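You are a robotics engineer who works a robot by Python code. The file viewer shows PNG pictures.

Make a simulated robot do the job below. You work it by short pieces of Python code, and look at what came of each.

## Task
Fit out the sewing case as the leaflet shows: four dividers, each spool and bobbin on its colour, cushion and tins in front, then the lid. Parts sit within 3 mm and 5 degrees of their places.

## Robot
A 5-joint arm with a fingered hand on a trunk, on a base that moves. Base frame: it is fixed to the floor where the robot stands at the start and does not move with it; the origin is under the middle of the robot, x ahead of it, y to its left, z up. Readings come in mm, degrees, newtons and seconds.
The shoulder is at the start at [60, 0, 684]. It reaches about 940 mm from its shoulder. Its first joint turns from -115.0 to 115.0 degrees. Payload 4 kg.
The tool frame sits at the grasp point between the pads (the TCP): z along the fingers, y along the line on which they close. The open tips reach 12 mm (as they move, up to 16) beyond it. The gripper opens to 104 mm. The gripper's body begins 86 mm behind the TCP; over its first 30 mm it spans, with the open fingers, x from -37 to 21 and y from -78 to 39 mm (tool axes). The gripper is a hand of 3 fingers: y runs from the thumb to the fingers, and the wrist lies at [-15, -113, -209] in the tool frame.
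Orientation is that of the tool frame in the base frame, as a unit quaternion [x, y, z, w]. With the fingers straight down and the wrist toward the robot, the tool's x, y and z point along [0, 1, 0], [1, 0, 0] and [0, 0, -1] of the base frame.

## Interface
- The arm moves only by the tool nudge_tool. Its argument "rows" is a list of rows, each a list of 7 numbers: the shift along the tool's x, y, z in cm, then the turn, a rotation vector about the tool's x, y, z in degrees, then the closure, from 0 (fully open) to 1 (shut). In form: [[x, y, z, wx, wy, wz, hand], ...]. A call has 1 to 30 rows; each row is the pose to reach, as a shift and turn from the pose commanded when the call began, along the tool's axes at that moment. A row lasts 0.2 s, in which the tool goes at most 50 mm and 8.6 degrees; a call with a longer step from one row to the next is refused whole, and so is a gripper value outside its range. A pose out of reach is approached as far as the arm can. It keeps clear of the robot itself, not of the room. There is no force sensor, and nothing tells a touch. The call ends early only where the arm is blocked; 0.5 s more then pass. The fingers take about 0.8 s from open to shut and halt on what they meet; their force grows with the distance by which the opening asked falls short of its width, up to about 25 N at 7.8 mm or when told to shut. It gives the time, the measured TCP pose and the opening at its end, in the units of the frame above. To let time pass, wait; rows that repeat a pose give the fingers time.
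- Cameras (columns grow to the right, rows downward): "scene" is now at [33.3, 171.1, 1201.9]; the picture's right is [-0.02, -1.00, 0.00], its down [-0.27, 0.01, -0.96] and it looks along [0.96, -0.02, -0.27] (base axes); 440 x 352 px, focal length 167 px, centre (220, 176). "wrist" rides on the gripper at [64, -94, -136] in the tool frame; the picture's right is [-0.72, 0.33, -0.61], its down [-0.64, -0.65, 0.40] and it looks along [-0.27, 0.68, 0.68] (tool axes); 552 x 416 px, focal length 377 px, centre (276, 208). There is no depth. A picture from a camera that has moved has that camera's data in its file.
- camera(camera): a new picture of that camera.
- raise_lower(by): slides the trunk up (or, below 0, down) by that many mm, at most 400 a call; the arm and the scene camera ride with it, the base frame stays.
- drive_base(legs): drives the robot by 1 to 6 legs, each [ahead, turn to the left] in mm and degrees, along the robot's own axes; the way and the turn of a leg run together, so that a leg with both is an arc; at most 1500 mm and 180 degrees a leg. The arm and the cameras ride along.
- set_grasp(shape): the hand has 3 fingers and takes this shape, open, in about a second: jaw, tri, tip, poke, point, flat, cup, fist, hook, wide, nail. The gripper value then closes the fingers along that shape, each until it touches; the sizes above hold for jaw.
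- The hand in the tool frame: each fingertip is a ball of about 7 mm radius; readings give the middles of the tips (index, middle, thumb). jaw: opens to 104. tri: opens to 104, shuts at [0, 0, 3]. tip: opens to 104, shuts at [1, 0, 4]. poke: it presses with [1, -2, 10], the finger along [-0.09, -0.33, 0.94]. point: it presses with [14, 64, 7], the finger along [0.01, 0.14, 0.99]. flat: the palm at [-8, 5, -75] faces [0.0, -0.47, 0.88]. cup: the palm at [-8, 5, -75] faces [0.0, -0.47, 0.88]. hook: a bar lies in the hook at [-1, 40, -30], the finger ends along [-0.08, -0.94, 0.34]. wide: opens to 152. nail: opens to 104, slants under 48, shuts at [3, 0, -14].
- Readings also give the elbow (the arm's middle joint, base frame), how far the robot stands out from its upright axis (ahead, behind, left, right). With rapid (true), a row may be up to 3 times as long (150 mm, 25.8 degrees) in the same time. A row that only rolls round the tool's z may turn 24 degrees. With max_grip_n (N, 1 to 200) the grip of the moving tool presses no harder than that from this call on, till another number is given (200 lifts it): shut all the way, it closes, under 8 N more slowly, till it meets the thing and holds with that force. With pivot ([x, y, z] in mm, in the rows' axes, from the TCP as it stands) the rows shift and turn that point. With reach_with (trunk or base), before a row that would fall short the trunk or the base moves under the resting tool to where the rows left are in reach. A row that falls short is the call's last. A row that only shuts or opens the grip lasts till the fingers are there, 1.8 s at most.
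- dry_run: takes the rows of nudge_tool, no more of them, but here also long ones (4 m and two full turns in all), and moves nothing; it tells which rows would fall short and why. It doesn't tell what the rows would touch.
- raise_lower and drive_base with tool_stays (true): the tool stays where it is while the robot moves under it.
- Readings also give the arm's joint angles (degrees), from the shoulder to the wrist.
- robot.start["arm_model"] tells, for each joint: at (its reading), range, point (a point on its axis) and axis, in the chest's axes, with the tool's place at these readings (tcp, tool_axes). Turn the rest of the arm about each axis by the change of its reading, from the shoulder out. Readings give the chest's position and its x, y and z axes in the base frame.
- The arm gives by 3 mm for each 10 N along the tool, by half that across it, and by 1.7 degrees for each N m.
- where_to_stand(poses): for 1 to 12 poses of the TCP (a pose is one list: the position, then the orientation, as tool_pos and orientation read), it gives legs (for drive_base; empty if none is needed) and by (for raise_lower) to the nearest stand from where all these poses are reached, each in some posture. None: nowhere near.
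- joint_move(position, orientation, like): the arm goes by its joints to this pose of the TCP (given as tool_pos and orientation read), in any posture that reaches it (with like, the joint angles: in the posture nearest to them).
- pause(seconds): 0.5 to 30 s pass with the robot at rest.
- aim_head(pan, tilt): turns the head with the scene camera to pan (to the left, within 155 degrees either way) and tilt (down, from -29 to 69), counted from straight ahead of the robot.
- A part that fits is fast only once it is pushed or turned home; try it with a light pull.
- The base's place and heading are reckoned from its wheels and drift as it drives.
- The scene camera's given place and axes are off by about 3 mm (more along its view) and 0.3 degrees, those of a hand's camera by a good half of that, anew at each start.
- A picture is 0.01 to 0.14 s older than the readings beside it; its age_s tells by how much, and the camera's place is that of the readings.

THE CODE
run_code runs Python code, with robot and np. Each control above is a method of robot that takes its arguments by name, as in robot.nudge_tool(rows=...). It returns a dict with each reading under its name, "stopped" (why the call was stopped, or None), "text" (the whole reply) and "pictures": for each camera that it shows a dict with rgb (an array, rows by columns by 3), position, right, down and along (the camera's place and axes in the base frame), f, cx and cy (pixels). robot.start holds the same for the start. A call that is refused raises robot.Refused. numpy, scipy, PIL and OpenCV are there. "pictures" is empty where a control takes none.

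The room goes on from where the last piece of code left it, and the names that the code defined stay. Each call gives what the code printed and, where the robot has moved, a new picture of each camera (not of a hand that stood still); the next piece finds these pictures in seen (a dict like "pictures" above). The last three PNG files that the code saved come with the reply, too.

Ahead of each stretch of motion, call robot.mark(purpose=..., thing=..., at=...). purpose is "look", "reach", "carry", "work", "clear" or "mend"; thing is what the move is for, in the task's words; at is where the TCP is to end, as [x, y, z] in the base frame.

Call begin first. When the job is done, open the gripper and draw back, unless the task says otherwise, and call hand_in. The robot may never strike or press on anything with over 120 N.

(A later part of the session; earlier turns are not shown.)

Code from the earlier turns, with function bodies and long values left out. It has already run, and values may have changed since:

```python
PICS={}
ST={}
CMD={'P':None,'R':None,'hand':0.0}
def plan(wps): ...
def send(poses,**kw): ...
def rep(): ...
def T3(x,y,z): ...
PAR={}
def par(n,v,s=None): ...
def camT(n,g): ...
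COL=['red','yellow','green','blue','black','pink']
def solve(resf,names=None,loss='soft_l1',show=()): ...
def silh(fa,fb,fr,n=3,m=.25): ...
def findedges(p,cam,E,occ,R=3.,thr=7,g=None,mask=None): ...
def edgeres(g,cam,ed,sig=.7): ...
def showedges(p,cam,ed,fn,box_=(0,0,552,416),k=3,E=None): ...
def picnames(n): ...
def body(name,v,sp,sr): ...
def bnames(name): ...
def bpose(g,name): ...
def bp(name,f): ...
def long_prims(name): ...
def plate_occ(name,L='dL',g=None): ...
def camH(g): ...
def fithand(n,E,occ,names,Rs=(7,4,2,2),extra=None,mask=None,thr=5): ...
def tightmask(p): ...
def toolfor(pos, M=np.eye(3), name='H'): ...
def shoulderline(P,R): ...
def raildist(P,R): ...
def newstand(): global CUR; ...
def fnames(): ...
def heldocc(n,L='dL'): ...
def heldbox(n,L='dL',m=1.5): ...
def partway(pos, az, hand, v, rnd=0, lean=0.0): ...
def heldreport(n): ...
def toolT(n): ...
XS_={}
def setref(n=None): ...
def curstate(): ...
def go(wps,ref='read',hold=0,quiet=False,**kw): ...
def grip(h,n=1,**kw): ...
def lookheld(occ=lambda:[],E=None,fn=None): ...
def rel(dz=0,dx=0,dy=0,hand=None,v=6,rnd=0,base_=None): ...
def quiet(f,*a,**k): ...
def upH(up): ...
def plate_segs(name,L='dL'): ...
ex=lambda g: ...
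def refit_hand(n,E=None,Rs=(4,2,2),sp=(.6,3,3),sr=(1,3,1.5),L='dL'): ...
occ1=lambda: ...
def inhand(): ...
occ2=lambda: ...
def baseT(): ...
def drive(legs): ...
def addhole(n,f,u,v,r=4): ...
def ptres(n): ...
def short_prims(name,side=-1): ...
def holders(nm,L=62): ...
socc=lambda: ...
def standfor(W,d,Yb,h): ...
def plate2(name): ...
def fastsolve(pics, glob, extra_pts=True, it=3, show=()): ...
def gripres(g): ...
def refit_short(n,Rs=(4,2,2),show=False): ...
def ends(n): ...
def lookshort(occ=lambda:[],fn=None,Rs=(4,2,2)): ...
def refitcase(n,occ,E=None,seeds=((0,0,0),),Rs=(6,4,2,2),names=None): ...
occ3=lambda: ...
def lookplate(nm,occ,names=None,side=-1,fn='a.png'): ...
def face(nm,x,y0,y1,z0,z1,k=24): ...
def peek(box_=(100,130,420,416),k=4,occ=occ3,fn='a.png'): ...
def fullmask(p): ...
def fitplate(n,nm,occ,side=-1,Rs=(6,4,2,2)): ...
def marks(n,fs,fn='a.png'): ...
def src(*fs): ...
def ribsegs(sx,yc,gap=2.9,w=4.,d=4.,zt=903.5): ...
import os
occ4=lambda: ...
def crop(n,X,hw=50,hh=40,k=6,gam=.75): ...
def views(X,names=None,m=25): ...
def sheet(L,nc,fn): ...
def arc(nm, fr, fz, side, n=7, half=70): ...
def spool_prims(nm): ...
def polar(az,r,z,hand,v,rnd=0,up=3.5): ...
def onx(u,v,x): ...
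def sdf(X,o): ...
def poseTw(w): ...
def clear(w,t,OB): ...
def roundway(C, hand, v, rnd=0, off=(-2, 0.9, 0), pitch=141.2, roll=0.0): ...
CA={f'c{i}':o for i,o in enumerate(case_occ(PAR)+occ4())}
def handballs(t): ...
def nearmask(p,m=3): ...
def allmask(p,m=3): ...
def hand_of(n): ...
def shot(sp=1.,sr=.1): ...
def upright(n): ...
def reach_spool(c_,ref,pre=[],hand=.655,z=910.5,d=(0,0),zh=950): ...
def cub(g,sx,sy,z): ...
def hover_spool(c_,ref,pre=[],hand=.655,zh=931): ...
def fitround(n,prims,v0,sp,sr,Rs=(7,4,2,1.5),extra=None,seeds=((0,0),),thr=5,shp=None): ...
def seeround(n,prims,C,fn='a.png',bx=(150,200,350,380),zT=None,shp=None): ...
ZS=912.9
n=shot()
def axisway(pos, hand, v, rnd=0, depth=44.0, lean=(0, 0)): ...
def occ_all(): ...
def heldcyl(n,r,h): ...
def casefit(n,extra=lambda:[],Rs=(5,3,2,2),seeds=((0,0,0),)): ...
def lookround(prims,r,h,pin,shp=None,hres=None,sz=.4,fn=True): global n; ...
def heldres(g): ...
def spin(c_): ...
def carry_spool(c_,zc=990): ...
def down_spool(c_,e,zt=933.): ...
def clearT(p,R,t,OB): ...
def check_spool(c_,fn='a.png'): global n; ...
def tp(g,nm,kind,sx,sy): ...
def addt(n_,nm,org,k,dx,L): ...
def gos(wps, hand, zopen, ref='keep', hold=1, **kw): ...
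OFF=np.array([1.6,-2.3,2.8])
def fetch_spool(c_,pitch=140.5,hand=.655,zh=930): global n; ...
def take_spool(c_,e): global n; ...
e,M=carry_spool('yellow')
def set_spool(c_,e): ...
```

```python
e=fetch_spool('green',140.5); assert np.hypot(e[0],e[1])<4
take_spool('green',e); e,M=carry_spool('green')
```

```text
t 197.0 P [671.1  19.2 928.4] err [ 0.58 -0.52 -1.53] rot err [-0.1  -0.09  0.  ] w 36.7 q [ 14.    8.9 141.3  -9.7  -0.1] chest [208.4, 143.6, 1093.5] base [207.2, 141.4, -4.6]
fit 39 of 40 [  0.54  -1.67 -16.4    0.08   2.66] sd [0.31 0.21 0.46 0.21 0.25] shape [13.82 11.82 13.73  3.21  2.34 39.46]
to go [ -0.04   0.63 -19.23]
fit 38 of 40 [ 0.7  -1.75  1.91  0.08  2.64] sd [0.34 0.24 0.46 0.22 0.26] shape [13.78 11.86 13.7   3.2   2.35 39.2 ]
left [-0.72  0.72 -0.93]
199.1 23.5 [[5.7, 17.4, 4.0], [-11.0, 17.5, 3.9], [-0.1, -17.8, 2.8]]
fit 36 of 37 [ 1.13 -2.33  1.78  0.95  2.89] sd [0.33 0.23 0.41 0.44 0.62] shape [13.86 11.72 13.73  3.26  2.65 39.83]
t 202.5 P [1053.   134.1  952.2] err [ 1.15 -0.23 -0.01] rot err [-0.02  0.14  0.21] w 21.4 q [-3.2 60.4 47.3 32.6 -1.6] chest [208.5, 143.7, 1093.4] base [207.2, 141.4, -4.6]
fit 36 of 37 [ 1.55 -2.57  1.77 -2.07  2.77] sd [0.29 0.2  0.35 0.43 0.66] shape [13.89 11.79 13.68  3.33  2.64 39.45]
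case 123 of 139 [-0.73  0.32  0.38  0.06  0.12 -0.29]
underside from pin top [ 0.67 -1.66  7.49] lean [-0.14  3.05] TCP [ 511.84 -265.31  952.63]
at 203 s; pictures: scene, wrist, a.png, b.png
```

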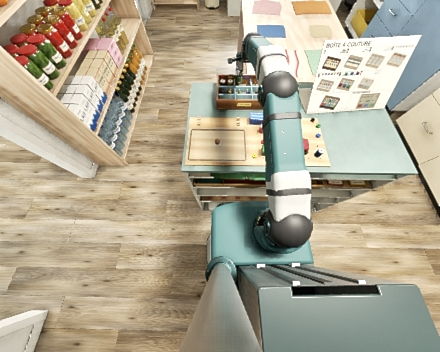

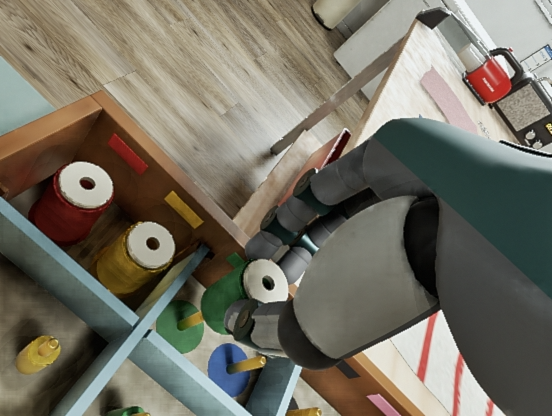

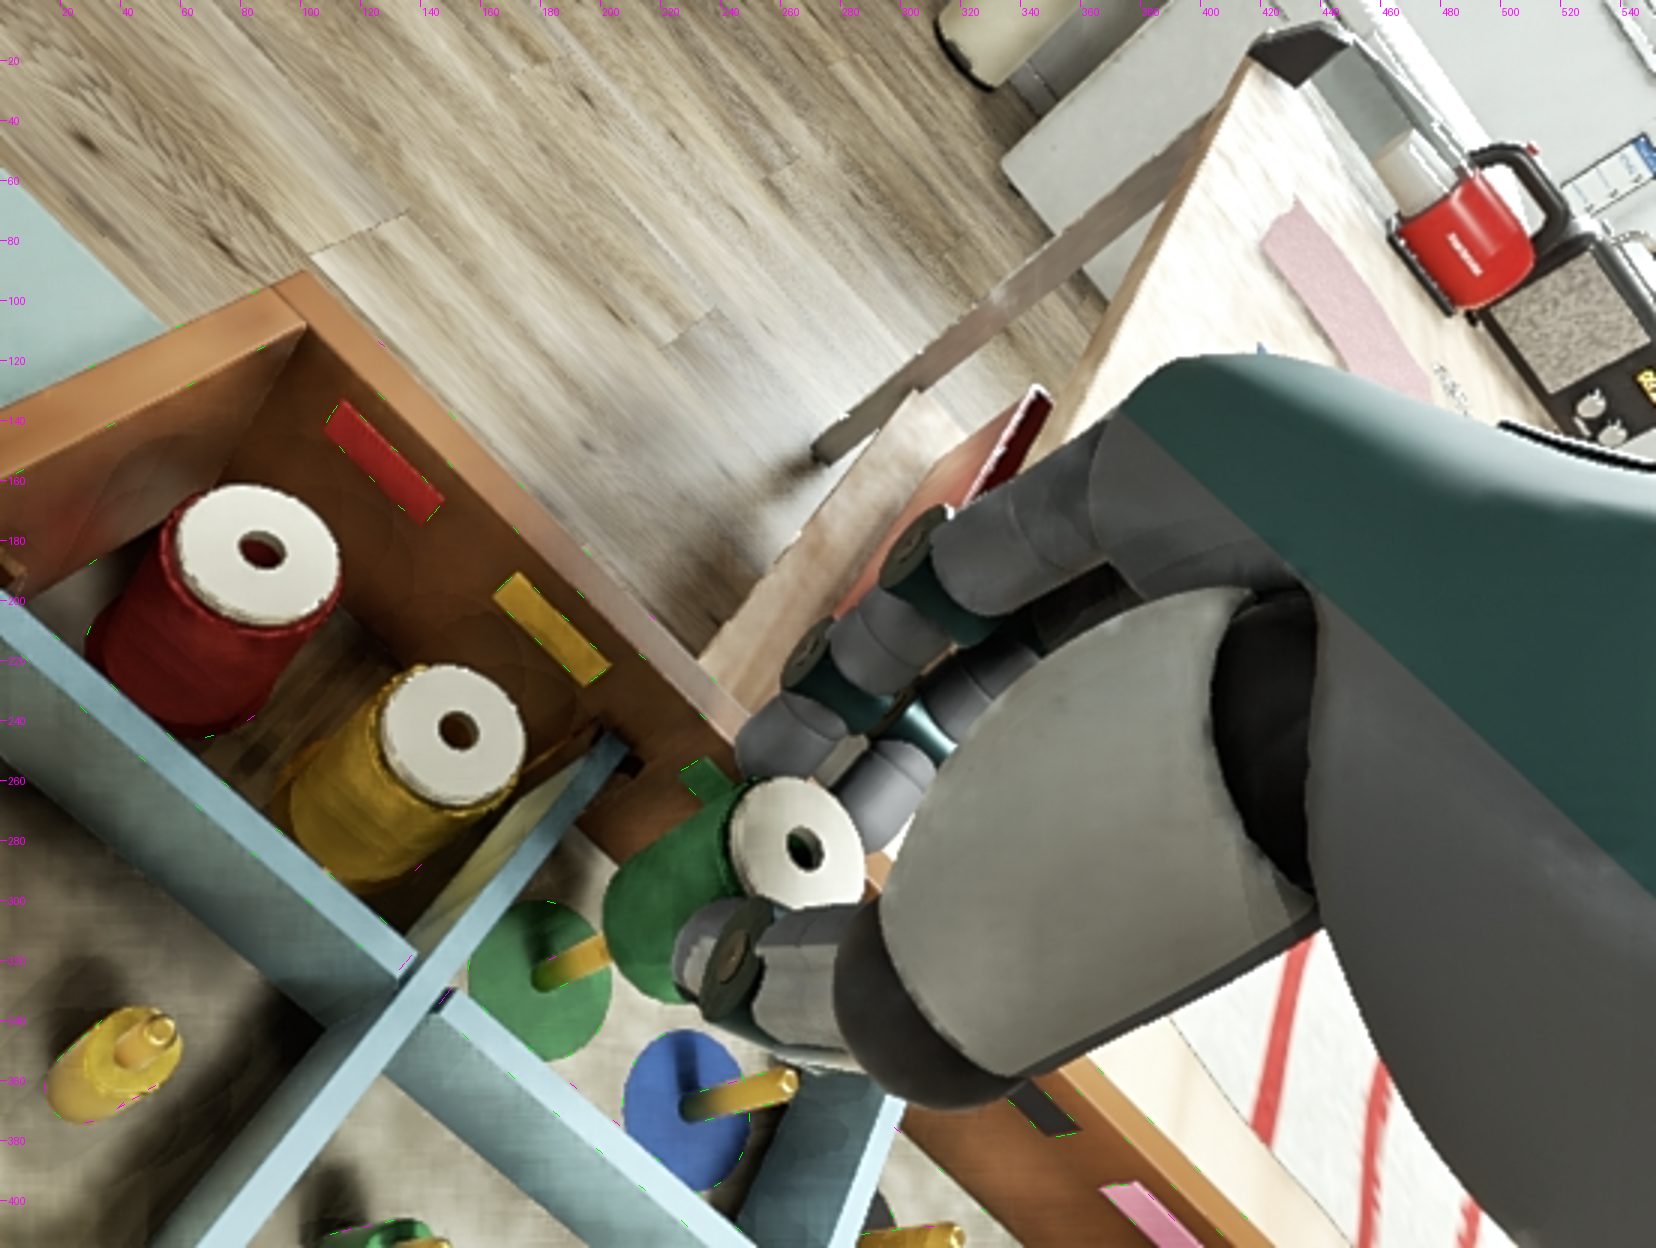

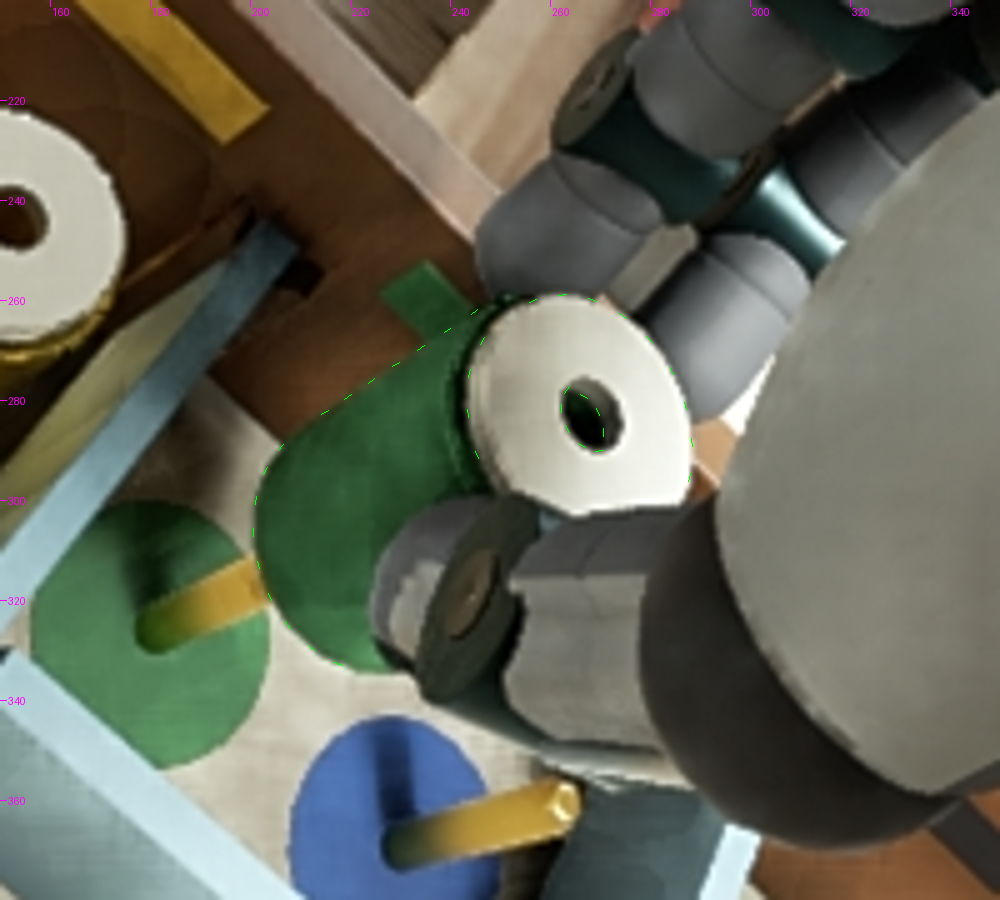

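```python
def right_spool(c_):
    setref(n); w=axisway(spin(c_)+[0,0,6],1,6); go([w],ref='keep',hold=1)
    return lookround(spool_prims,14,44,spin(c_))
e,M=right_spool('green'); assert np.degrees(np.hypot(*M[:2,2]))<2
set_spool('green',e)
```

```text
t 203.8 P [1051.3  134.   949. ] err [-0.3  -0.76 -2.34] rot err [-0.28 -0.15  0.34] w 22.1 q [-3.  60.2 48.2 31.6  2.8] chest [208.4, 143.6, 1093.4] base [207.2, 141.4, -4.6]
fit 35 of 36 [ 1.45 -2.54  1.71 -0.24  1.94] sd [0.29 0.2  0.35 0.45 0.64] shape [13.86 11.87 13.66  3.36  2.68 39.57]
case 118 of 137 [-0.63 -0.07 -0.38  0.01  0.12 -0.3 ]
underside from pin top [1.18 1.2  4.84] lean [-0.81 -1.54] TCP [ 512.09 -265.8   950.2 ]
release at 931.5
t 205.2 P [1051.7  133.5  931.6] err [ 1.41 -0.2  -1.03] rot err [-0.52 -0.05  0.33] w 22.1 q [-2.9 60.8 50.1 29.1  2.7] chest [208.6, 143.7, 1093.4] base [207.2, 141.4, -4.6]
fit 35 of 36 [ 1.51 -2.56  1.68  0.29  1.65] sd [0.29 0.2  0.35 0.46 0.64] shape [13.81 11.87 13.74  3.35  2.64 39.5 ]
case 113 of 132 [ 0.69  0.47  0.41  0.03  0.13 -0.33]
underside from pin top [ -0.61   0.4  -13.81] lean [-1.03 -2.13] TCP [ 510.06 -267.03  931.58]
case 109 of 129 [ 0.36  0.03 -0.05 -0.01  0.08 -0.34]
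spool top from pin -0.24522183401882103 0.10842774956671519 913.6777574061313 25
at 206 s; pictures: scene, wrist, a.png, b.png
```

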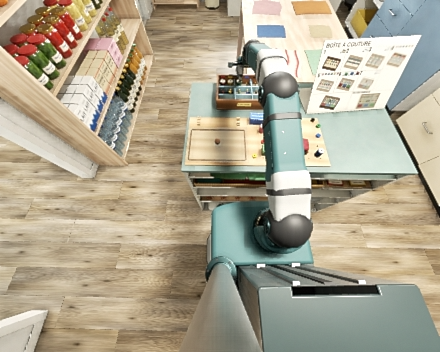

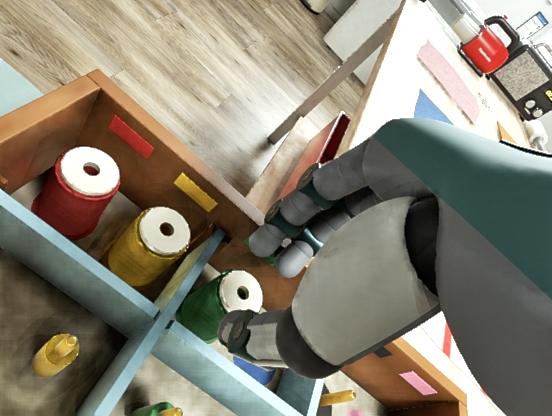

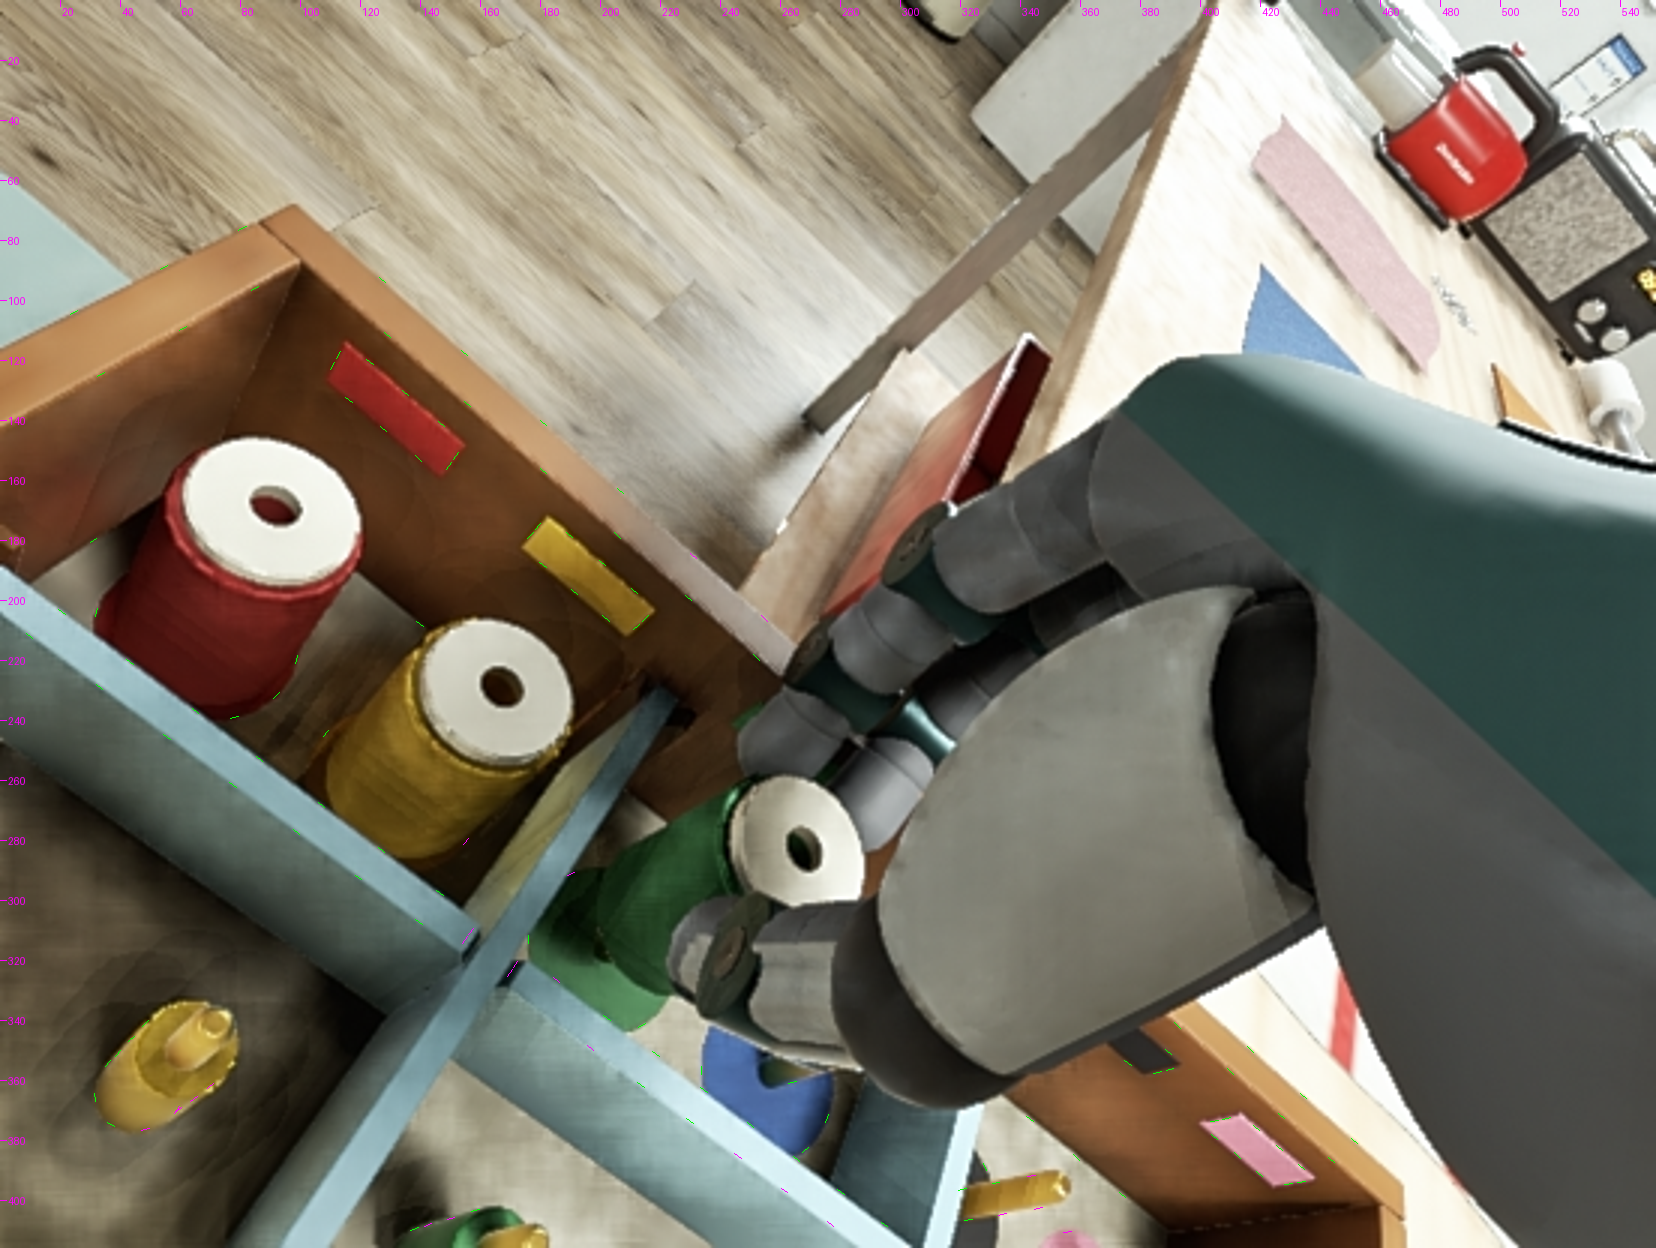

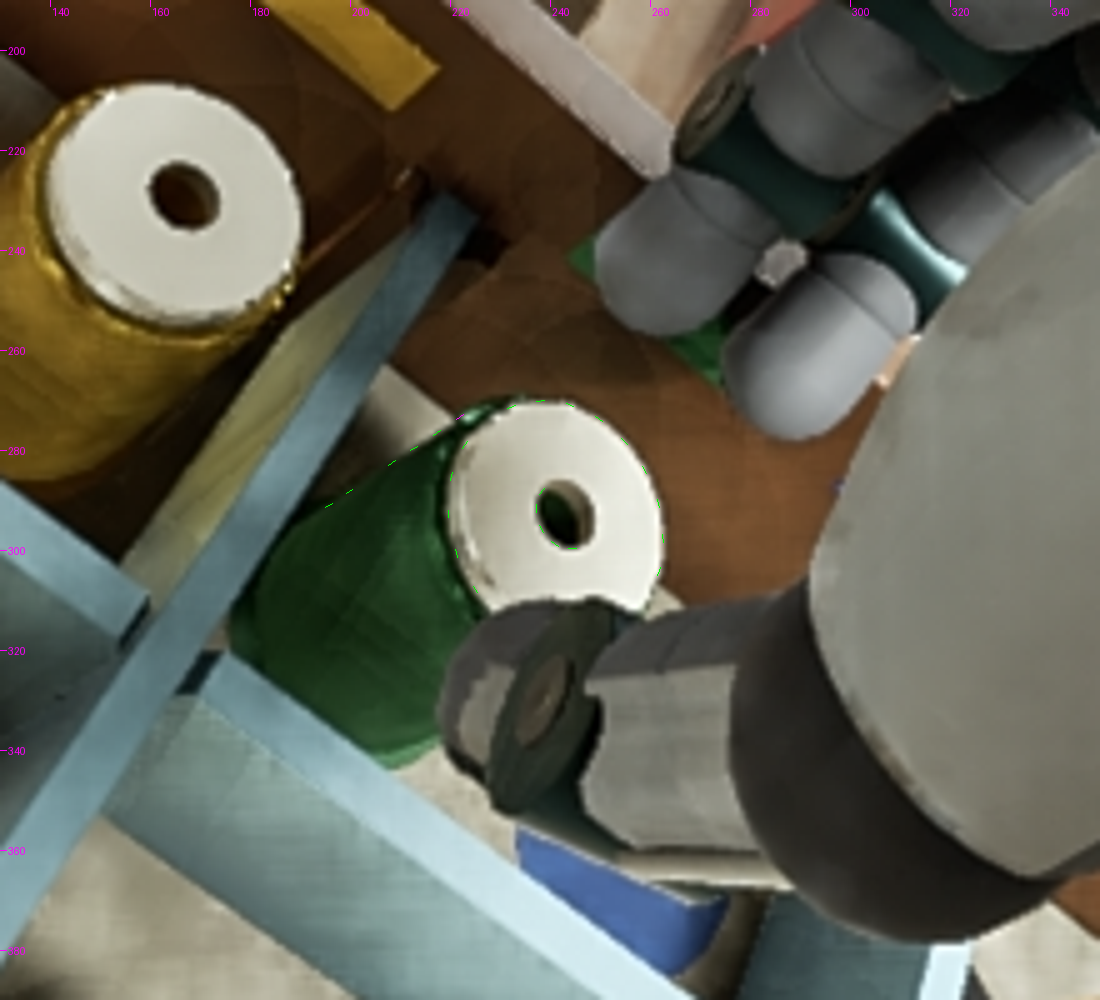

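```python
_lr=lookround
def lookround(prims,r,h,pin,shp=None,hres=None,sz=.4,fn=False): return _lr(prims,r,h,pin,shp,hres,sz,fn)
def do_spool(c_,pitch=140.5,hand=.655):
    e=fetch_spool(c_,pitch,hand); assert np.hypot(e[0],e[1])<4 and -23<e[2]<-17
    take_spool(c_,e); e,M=carry_spool(c_)
    assert np.hypot(e[0],e[1])<3.5 and np.degrees(np.hypot(*M[:2,2]))<3.6 and e[2]>4
    set_spool(c_,e)
do_spool('blue')
```

```text
t 210.6 P [ 579.7 -161.6  926.9] err [ 1.44  0.02 -3.03] rot err [ 0.11 -0.19  0.06] w 36.3 q [ 41.3  10.8 139.1  -9.4   0.2] chest [208.4, 143.5, 1093.4] base [207.2, 141.4, -4.6]
fit 39 of 41 [  1.01  -3.83 -15.44  -0.11   2.64] sd [0.32 0.22 0.46 0.21 0.25] shape [13.96 12.01 13.74  3.15  1.98 39.6 ]
to go [ -0.76  -1.27 -18.26]
fit 38 of 42 [ 2.89 -1.95  2.19 -0.17  2.51] sd [0.35 0.23 0.46 0.22 0.26] shape [13.99 12.1  13.83  3.19  2.16 39.89]
left [ 1.24 -0.57 -0.55]
212.6 22.5 [[6.1, 18.9, 4.3], [-11.4, 17.0, 4.1], [0.1, -18.7, 3.6]]
fit 38 of 38 [ 2.33 -1.56  2.4  -0.83  2.47] sd [0.33 0.22 0.41 0.42 0.62] shape [13.98 11.95 13.81  3.36  2.57 39.66]
t 216.8 P [1045.8   91.2  949.8] err [-0.35 -1.02 -1.81] rot err [-0.07 -0.4  -0.07] w 20.8 q [ 0.1 59.1 50.2 30.9  1.3] chest [208.2, 143.7, 1093.5] base [207.2, 141.4, -4.6]
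fit 36 of 37 [ 1.79 -1.29  2.63 -0.97  1.79] sd [0.3  0.2  0.35 0.44 0.63] shape [14.17 11.97 13.84  3.32  2.55 39.65]
case 119 of 139 [ 1.1   0.18  0.93  0.07  0.11 -0.26]
underside from pin top [-0.4  -0.91  6.03] lean [-0.74  0.15] TCP [ 510.37 -309.71  950.42]
release at 931.0
t 218.2 P [1046.7   91.1  931.5] err [ 0.05 -1.98 -0.69] rot err [ 0.01 -0.48 -0.13] w 21.1 q [ 0.1 60.6 50.5 29.1  1.3] chest [208.5, 143.6, 1093.4] base [207.2, 141.4, -4.6]
fit 37 of 38 [ 1.64 -1.21  2.79 -0.84  1.49] sd [0.3  0.2  0.35 0.43 0.63] shape [14.01 11.98 13.78  3.3   2.52 39.83]
case 106 of 131 [-0.14 -0.15 -0.02  0.04  0.19 -0.16]
underside from pin top [  0.6    0.31 -12.76] lean [-1.04 -0.05] TCP [ 511.29 -308.71  931.48]
case 105 of 124 [-0.11 -0.16 -0.12  0.03  0.17 -0.16]
spool top from pin 0.005798840072884559 0.25864923678420837 914.4659274025869 27
at 219 s; pictures: scene, wrist, a.png, b.png
```

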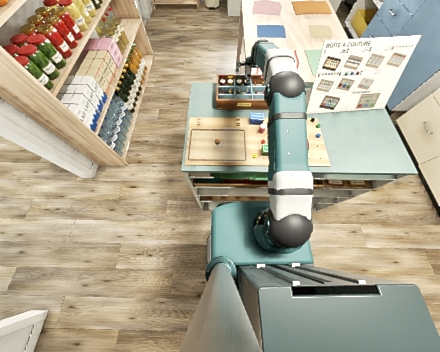

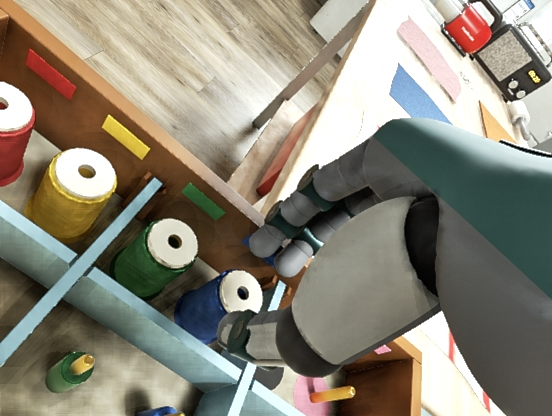

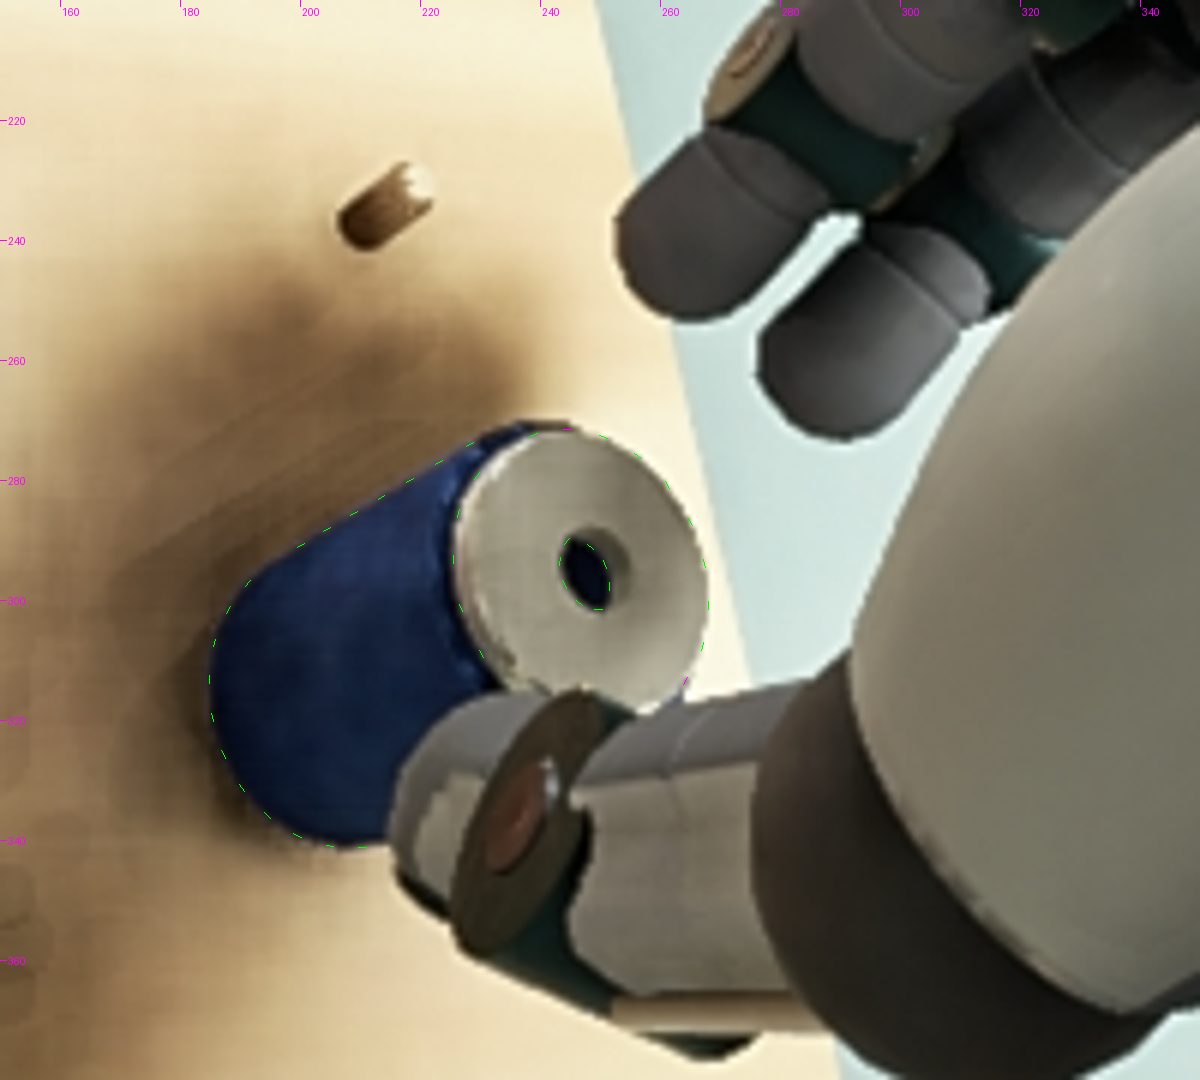

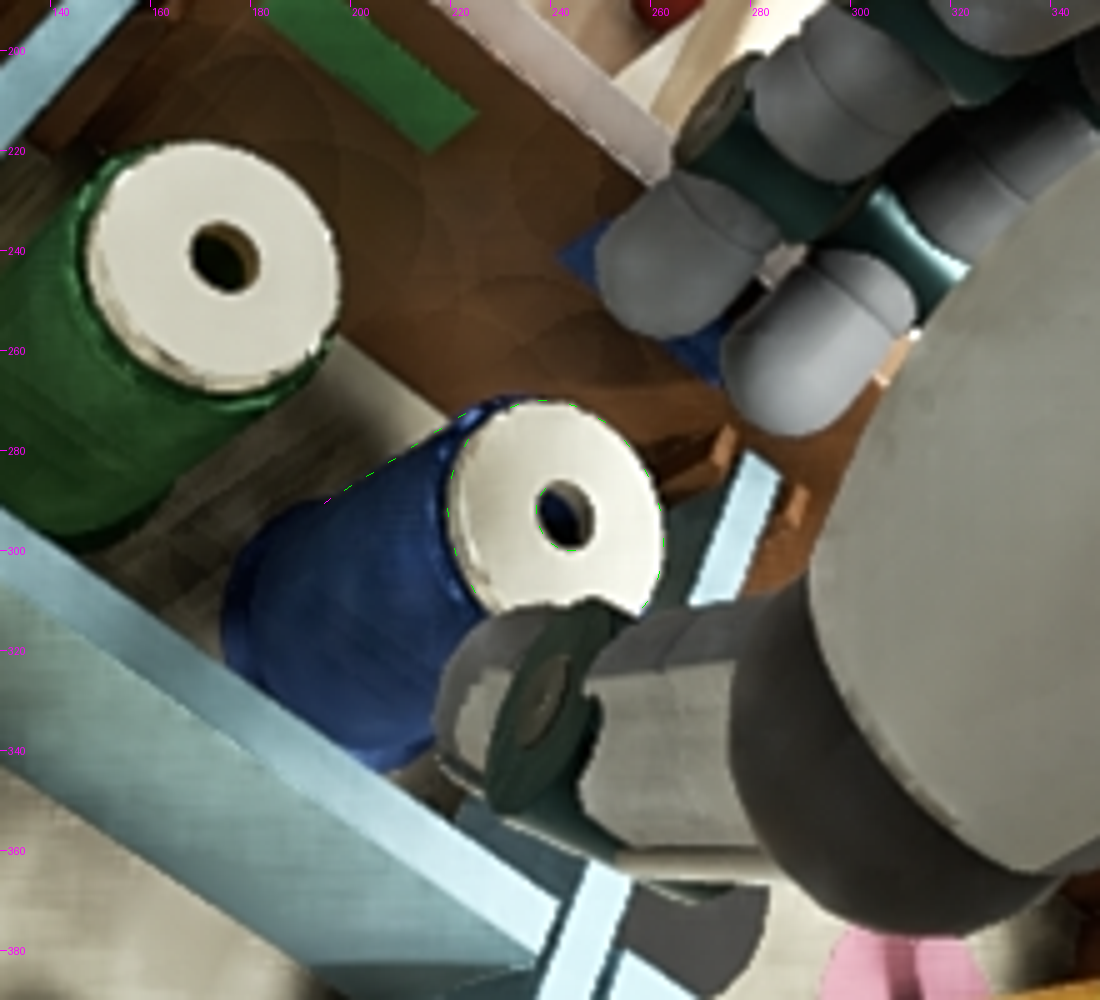

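```python
def do_spool(c_,pitch=140.5,hand=.655):
    e=fetch_spool(c_,pitch,hand,931.5); assert np.hypot(e[0],e[1])<4 and -24.5<e[2]<-18
    take_spool(c_,e); e,M=carry_spool(c_)
    assert np.hypot(e[0],e[1])<3.5 and np.degrees(np.hypot(*M[:2,2]))<3.6 and e[2]>4
    set_spool(c_,e)
do_spool('black'); os.remove('a.png')
```

```text
t 222.9 P [664.7 -34.3 931.7] err [ 0.49 -0.25  0.27] rot err [-0.07 -0.23  0.18] w 34.6 q [ 20.9  10.3 138.9  -8.9   0. ] chest [208.4, 143.6, 1093.4] base [207.2, 141.4, -4.6]
fit 38 of 40 [  0.17  -2.75 -18.68  -0.01   2.81] sd [0.31 0.21 0.47 0.21 0.25] shape [13.87 11.94 13.75  3.21  2.22 39.7 ]
to go [ -0.52  -0.28 -21.53]
fit 37 of 41 [ 1.67 -1.9   2.59 -0.01  2.67] sd [0.34 0.24 0.46 0.22 0.26] shape [13.88 11.85 13.77  3.3   2.59 39.77]
left [ 0.21  0.35 -0.21]
225.3 20.9 [[6.1, 18.3, 3.5], [-10.9, 16.6, 4.2], [0.3, -19.5, 3.3]]
fit 35 of 38 [ 1.33 -2.29  2.72  0.13  2.93] sd [0.33 0.22 0.41 0.43 0.62] shape [13.89 11.91 13.75  3.24  2.44 39.59]
t 228.7 P [1043.6   44.7  952.3] err [1.72 0.5  1.  ] rot err [-0.19 -0.32  0.21] w 21.5 q [ 3.4 58.9 50.5 30.5 -0.3] chest [208.5, 143.6, 1093.4] base [207.2, 141.4, -4.6]
fit 37 of 37 [ 1.98 -2.35  2.92 -0.29  3.08] sd [0.3  0.2  0.35 0.44 0.66] shape [14.02 11.93 13.81  3.3   2.63 39.52]
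case 105 of 121 [ 0.57  0.98  0.21  0.02  0.14 -0.15]
underside from pin top [0.76 0.86 7.59] lean [0.1  0.52] TCP [ 512.09 -355.54  951.65]
release at 930.75
t 230.0 P [1042.5   42.8  931.2] err [ 1.46 -0.63  0.8 ] rot err [-0.26 -0.25  0.18] w 21.6 q [ 3.6 60.1 51.6 28.1 -0.4] chest [208.5, 143.7, 1093.4] base [207.2, 141.4, -4.6]
fit 35 of 37 [ 1.92 -2.32  3.03  0.06  3.1 ] sd [0.29 0.2  0.35 0.44 0.64] shape [13.94 11.97 13.77  3.31  2.62 39.86]
case 86 of 100 [ 0.09  1.58  0.37  0.05  0.1  -0.15]
underside from pin top [  0.38  -0.46 -13.37] lean [0.08 0.19] TCP [ 511.76 -357.14  930.58]
case 86 of 101 [ 0.04  1.57  0.33  0.07  0.11 -0.14]
spool top from pin 0.7304645152263447 0.6698365362260574 914.5138942012264 24
at 231 s; pictures: scene, wrist, b.png
```

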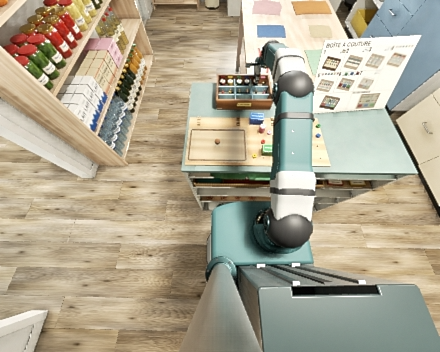

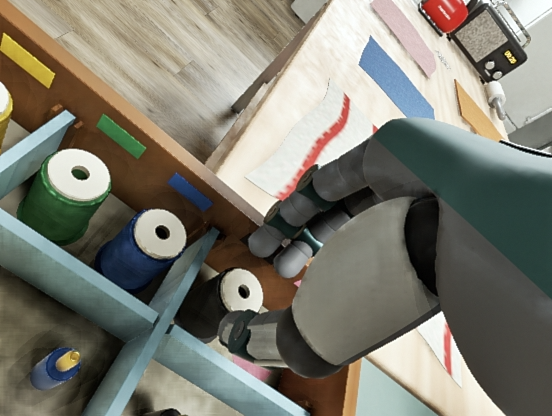

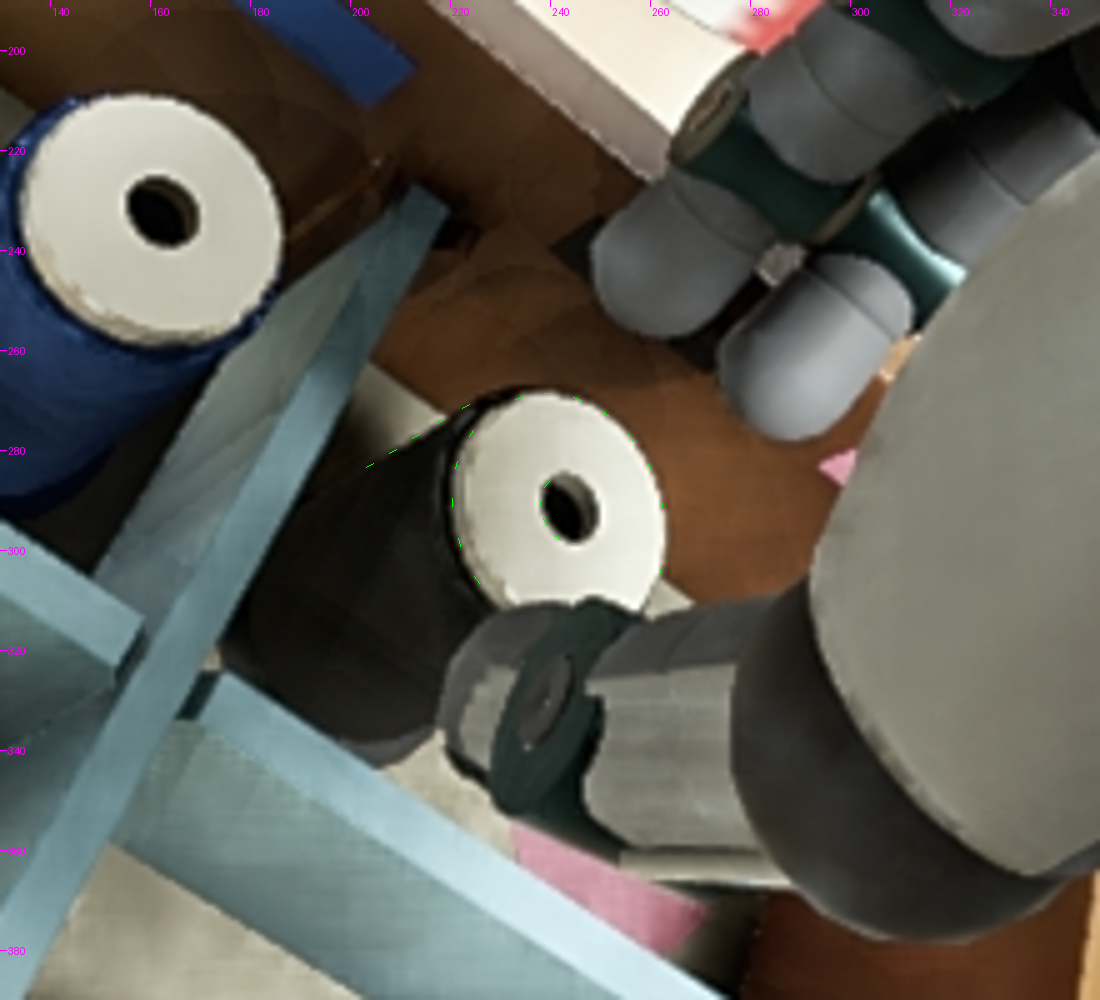

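```python
do_spool('pink',139.3,.66); os.remove('a.png')
```

```text
t 233.8 P [736.   65.  930.7] err [ 0.36 -1.39 -0.7 ] rot err [-0.28  0.31  0.24] w 34.3 q [  6.2  15.1 132.1  -7.7  -0.4] chest [208.4, 143.6, 1093.5] base [207.2, 141.4, -4.6]
fit 36 of 36 [  0.65  -0.76 -18.19   0.37   3.52] sd [0.31 0.21 0.47 0.22 0.26] shape [13.84 11.88 13.78  3.2   2.52 39.65]
to go [  0.41   1.39 -21.01]
fit 35 of 36 [ 1.85 -3.46  1.91  0.27  4.1 ] sd [0.35 0.24 0.46 0.23 0.27] shape [13.9  11.85 13.81  3.23  2.56 39.77]
left [ 0.24 -1.18 -0.87]
236.3 22.8 [[5.9, 15.5, 4.1], [-11.2, 17.9, 2.8], [-0.2, -18.8, 1.9]]
fit 34 of 34 [ 1.38 -4.37  2.43  1.6   3.46] sd [0.33 0.24 0.41 0.46 0.63] shape [14.   11.88 13.75  3.34  2.8  39.9 ]
t 239.4 P [1036.     3.7  953.3] err [-1.54 -0.91  1.84] rot err [-0.02 -0.16  0.28] w 22.2 q [ 6.3 58.8 50.6 30.  -2.6] chest [208.3, 143.6, 1093.5] base [207.2, 141.4, -4.6]
fit 34 of 36 [ 1.36 -4.51  2.65  1.61  3.54] sd [0.29 0.21 0.35 0.47 0.64] shape [14.12 11.93 13.71  3.3   2.78 39.6 ]
case 92 of 107 [-0.31  0.95 -0.49  0.12  0.22 -0.08]
underside from pin top [-0.88  0.19  7.8 ] lean [0.22 0.02] TCP [ 511.31 -396.36  952.03]
release at 931.0
t 240.9 P [1039.2    3.4  930.4] err [ 0.81 -0.92 -0.03] rot err [-0.02 -0.16  0.29] w 22.2 q [ 6.4 60.7 50.6 28.1 -2.6] chest [208.3, 143.7, 1093.4] base [207.2, 141.4, -4.6]
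fit 35 of 36 [ 1.26 -4.44  2.81  1.77  3.13] sd [0.29 0.21 0.35 0.47 0.64] shape [13.94 11.91 13.78  3.29  2.79 39.68]
case 78 of 97 [-0.51  0.68  0.56  0.16  0.21 -0.12]
underside from pin top [  0.95  -0.52 -14.21] lean [-0.12 -0.09] TCP [ 512.98 -397.24  929.87]
case 81 of 98 [-0.57  0.73  0.63  0.14  0.22 -0.12]
spool top from pin 0.10953360554879055 -0.4278146360976507 914.4995107380747 26
at 242 s; pictures: scene, wrist, b.png
```

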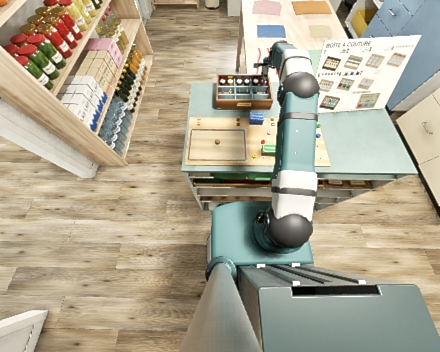

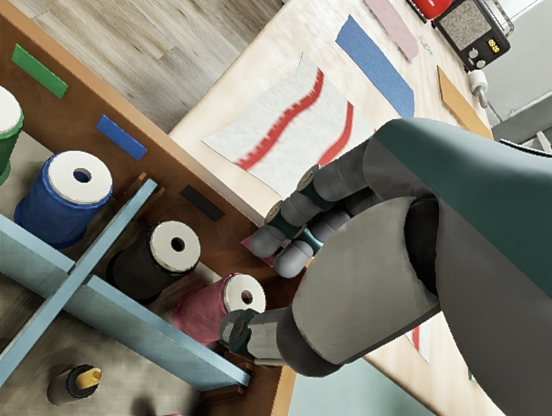

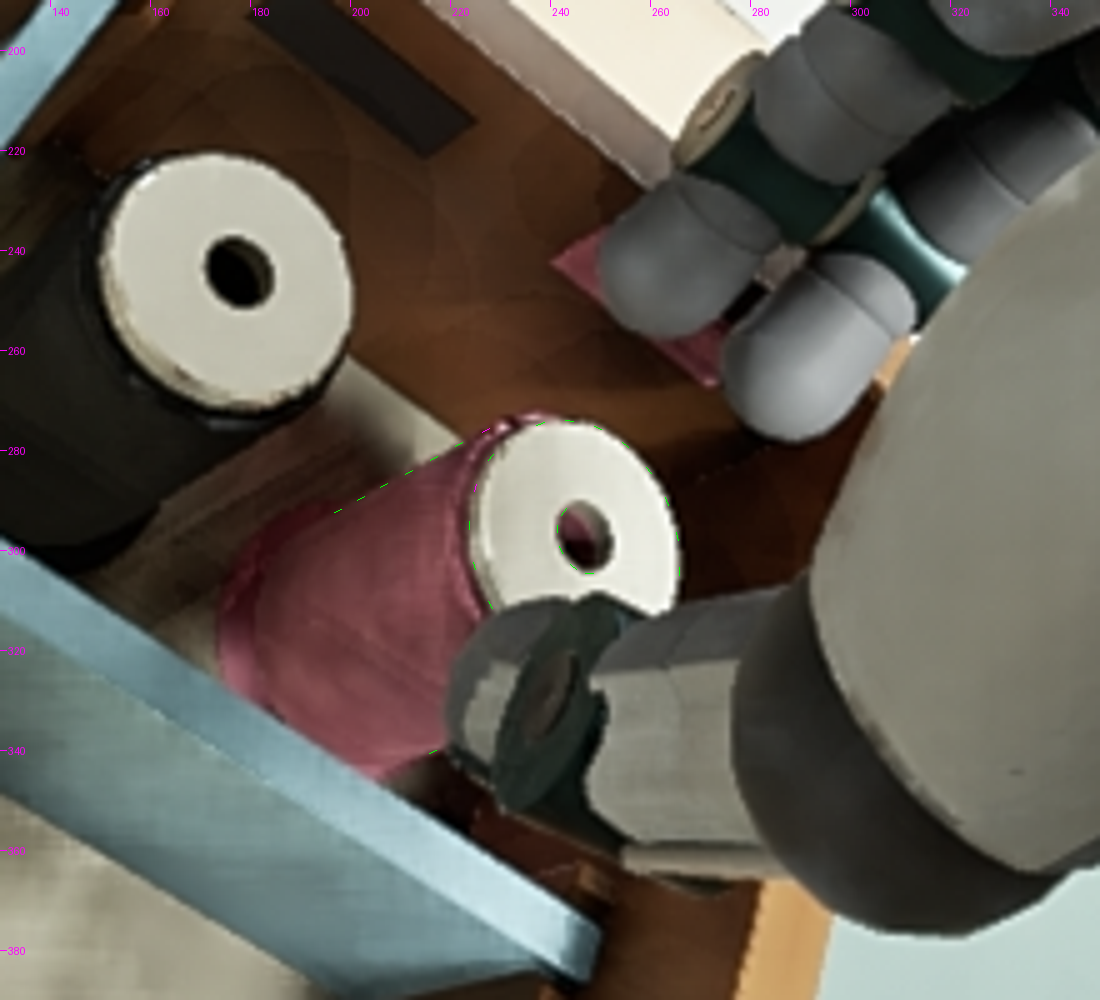

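```python
VB={}
for c_ in COL:
    X=np.array([PAR['bo_'+c_+'x'],PAR['bo_'+c_+'y'],877.]); VB[c_]=views(X,m=18); print(c_,VB[c_][:9])
L=[]
for c_,k in (('pink',3),('red',2),('black',3)):
    X=np.array([PAR['bo_'+c_+'x'],PAR['bo_'+c_+'y'],877.])
    L+=[crop(nn,X,44,36,4,.7) for _,nn in VB[c_][:k]]
sheet(L,4,'a.png')
```

```text
red [(186, 'p41'), (187, 'p42'), (203, 'p40'), (321, 'wR'), (397, 'wB')]
yellow [(323, 'wR'), (399, 'wB')]
green [(304, 'p48'), (304, 'p49'), (312, 'p47'), (378, 'wU'), (472, 'w3'), (530, 'wR')]
blue [(261, 'p48'), (261, 'p49'), (271, 'p47'), (419, 'wA'), (446, 'w3'), (518, 'wR')]
black [(251, 'wP'), (279, 'p29'), (279, 'p30'), (293, 'p28'), (321, 'p48'), (322, 'p49'), (329, 'p47'), (344, 'wW'), (444, 'wA')]
pink [(177, 'p27'), (206, 'p55'), (207, 'p54'), (223, 'p53'), (224, 'p41'), (224, 'p42'), (237, 'p35'), (237, 'p36'), (238, 'p40')]
at 242 s; pictures: a.png
```

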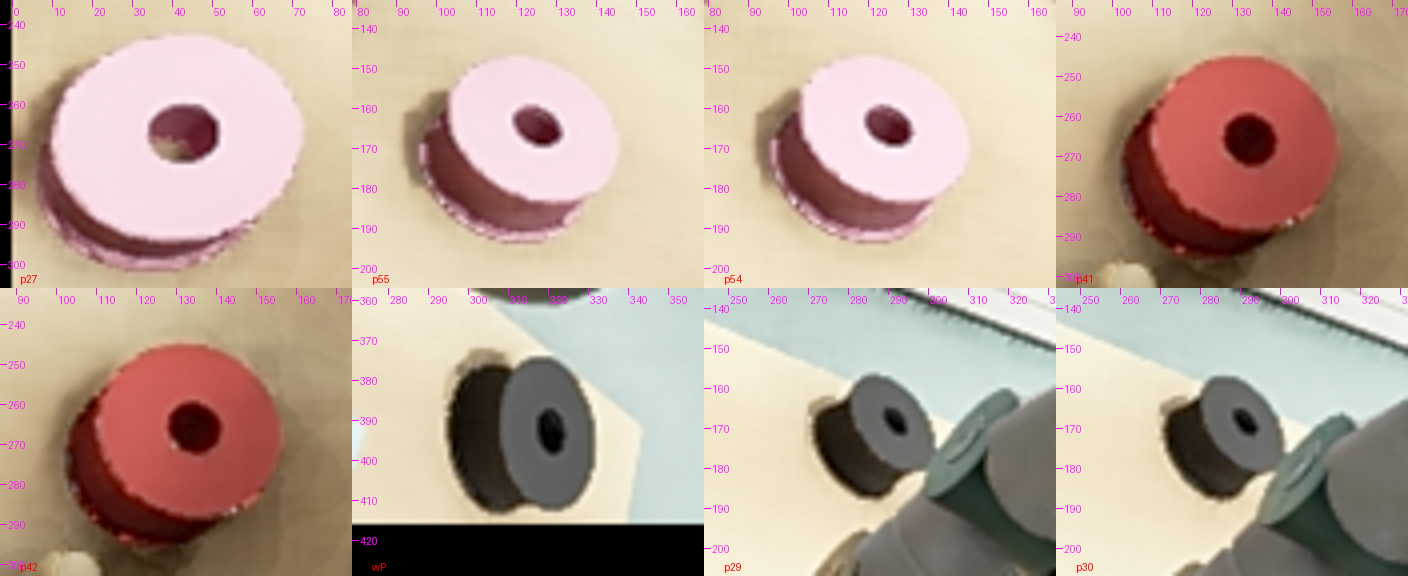

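```python
for k,v,s in (('boR',10.7,1),('boH',12,1.5),('boh',3.2,1),('boW',9.7,1)): par(k,v,s)
def bob_prims(nm):
    return {nm+'far':arc(nm,lambda g:g['boR'],lambda g:0,-1,13,88),
     nm+'near':arc(nm,lambda g:g['boR'],lambda g:-.3,1,10,72),
     nm+'hn':arc(nm,lambda g:g['boh'],lambda g:0,1,5,70),
     nm+'hf':arc(nm,lambda g:g['boh'],lambda g:0,-1,5,70),
     nm+'sil':silh(bp(nm,lambda g:(0,0,-7)),bp(nm,lambda g:(0,0,-8.5)),lambda g:g['boW'],2,.0),
     nm+'bot':arc(nm,lambda g:g['boR'],lambda g:-g['boH']+.3,1,11,70)}
US=[('pink','p27'),('pink','p55'),('pink','p41'),('pink','p35'),('pink','xB'),('pink','xA'),('red','p41'),('red','p40'),('black','wP'),('black','p29'),('black','wW')]
for c_ in ('pink','red','black'): body('B'+c_,[PAR['bo_'+c_+'x'],PAR['bo_'+c_+'y'],880.8,0,0,0],(2,2,.7),.001)
for c_,nn in US:
    for k in 'uv': par(c_+nn+k,0,1.5)
def camb(c_,nn,g): c=camT(nn,g); return dict(c,cx=c['cx']+g[c_+nn+'u'],cy=c['cy']+g[c_+nn+'v'])
for R_ in (5,3,2,1.5):
    eds={(c_,nn):findedges(PICS[nn],camb(c_,nn,PAR),bob_prims('B'+c_),[],R_,thr=5,mask=allmask(PICS[nn])) for c_,nn in US}
    solve(lambda g:np.concatenate([edgeres(g,camb(c_,nn,g),eds[c_,nn],.4) for c_,nn in US]),['B'+c_+k for c_ in ('pink','red','black') for k in 'xyz']+(['boR','boH','boh','boW'] if R_<4 else [])+[c_+nn+k for c_,nn in US for k in 'uv'],show=['boR','boH','boh','boW']+['B'+c_+k for c_ in ('pink','red','black') for k in 'xyz'] if R_<2 else ())
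showedges(PICS['p55'],camb('pink','p55',PAR),eds['pink','p55'],'a.png',(85,135,160,205),10)
showedges(PICS['p41'],camb('red','p41',PAR),eds['red','p41'],'b.png',(90,235,165,305),10)
```

```text
n 476 rms 2.52 | 
n 480 rms 1.53 | 
n 487 rms 1.35 | 
n 481 rms 1.09 | boR=10.27(0.03) boH=11.09(0.08) boh=2.92(0.02) boW=9.61(0.05) Bpinkx=197.13(0.35) Bpinky=-409.17(0.28) Bpinkz=880.34(0.45) Bredx=142.37(0.42) Bredy=-374.30(0.43) Bredz=881.49(0.51) Bblackx=278.43(0.54) Bblacky=-636.57(0.71) Bblackz=881.13(0.55)
at 242 s; pictures: a.png, b.png
```

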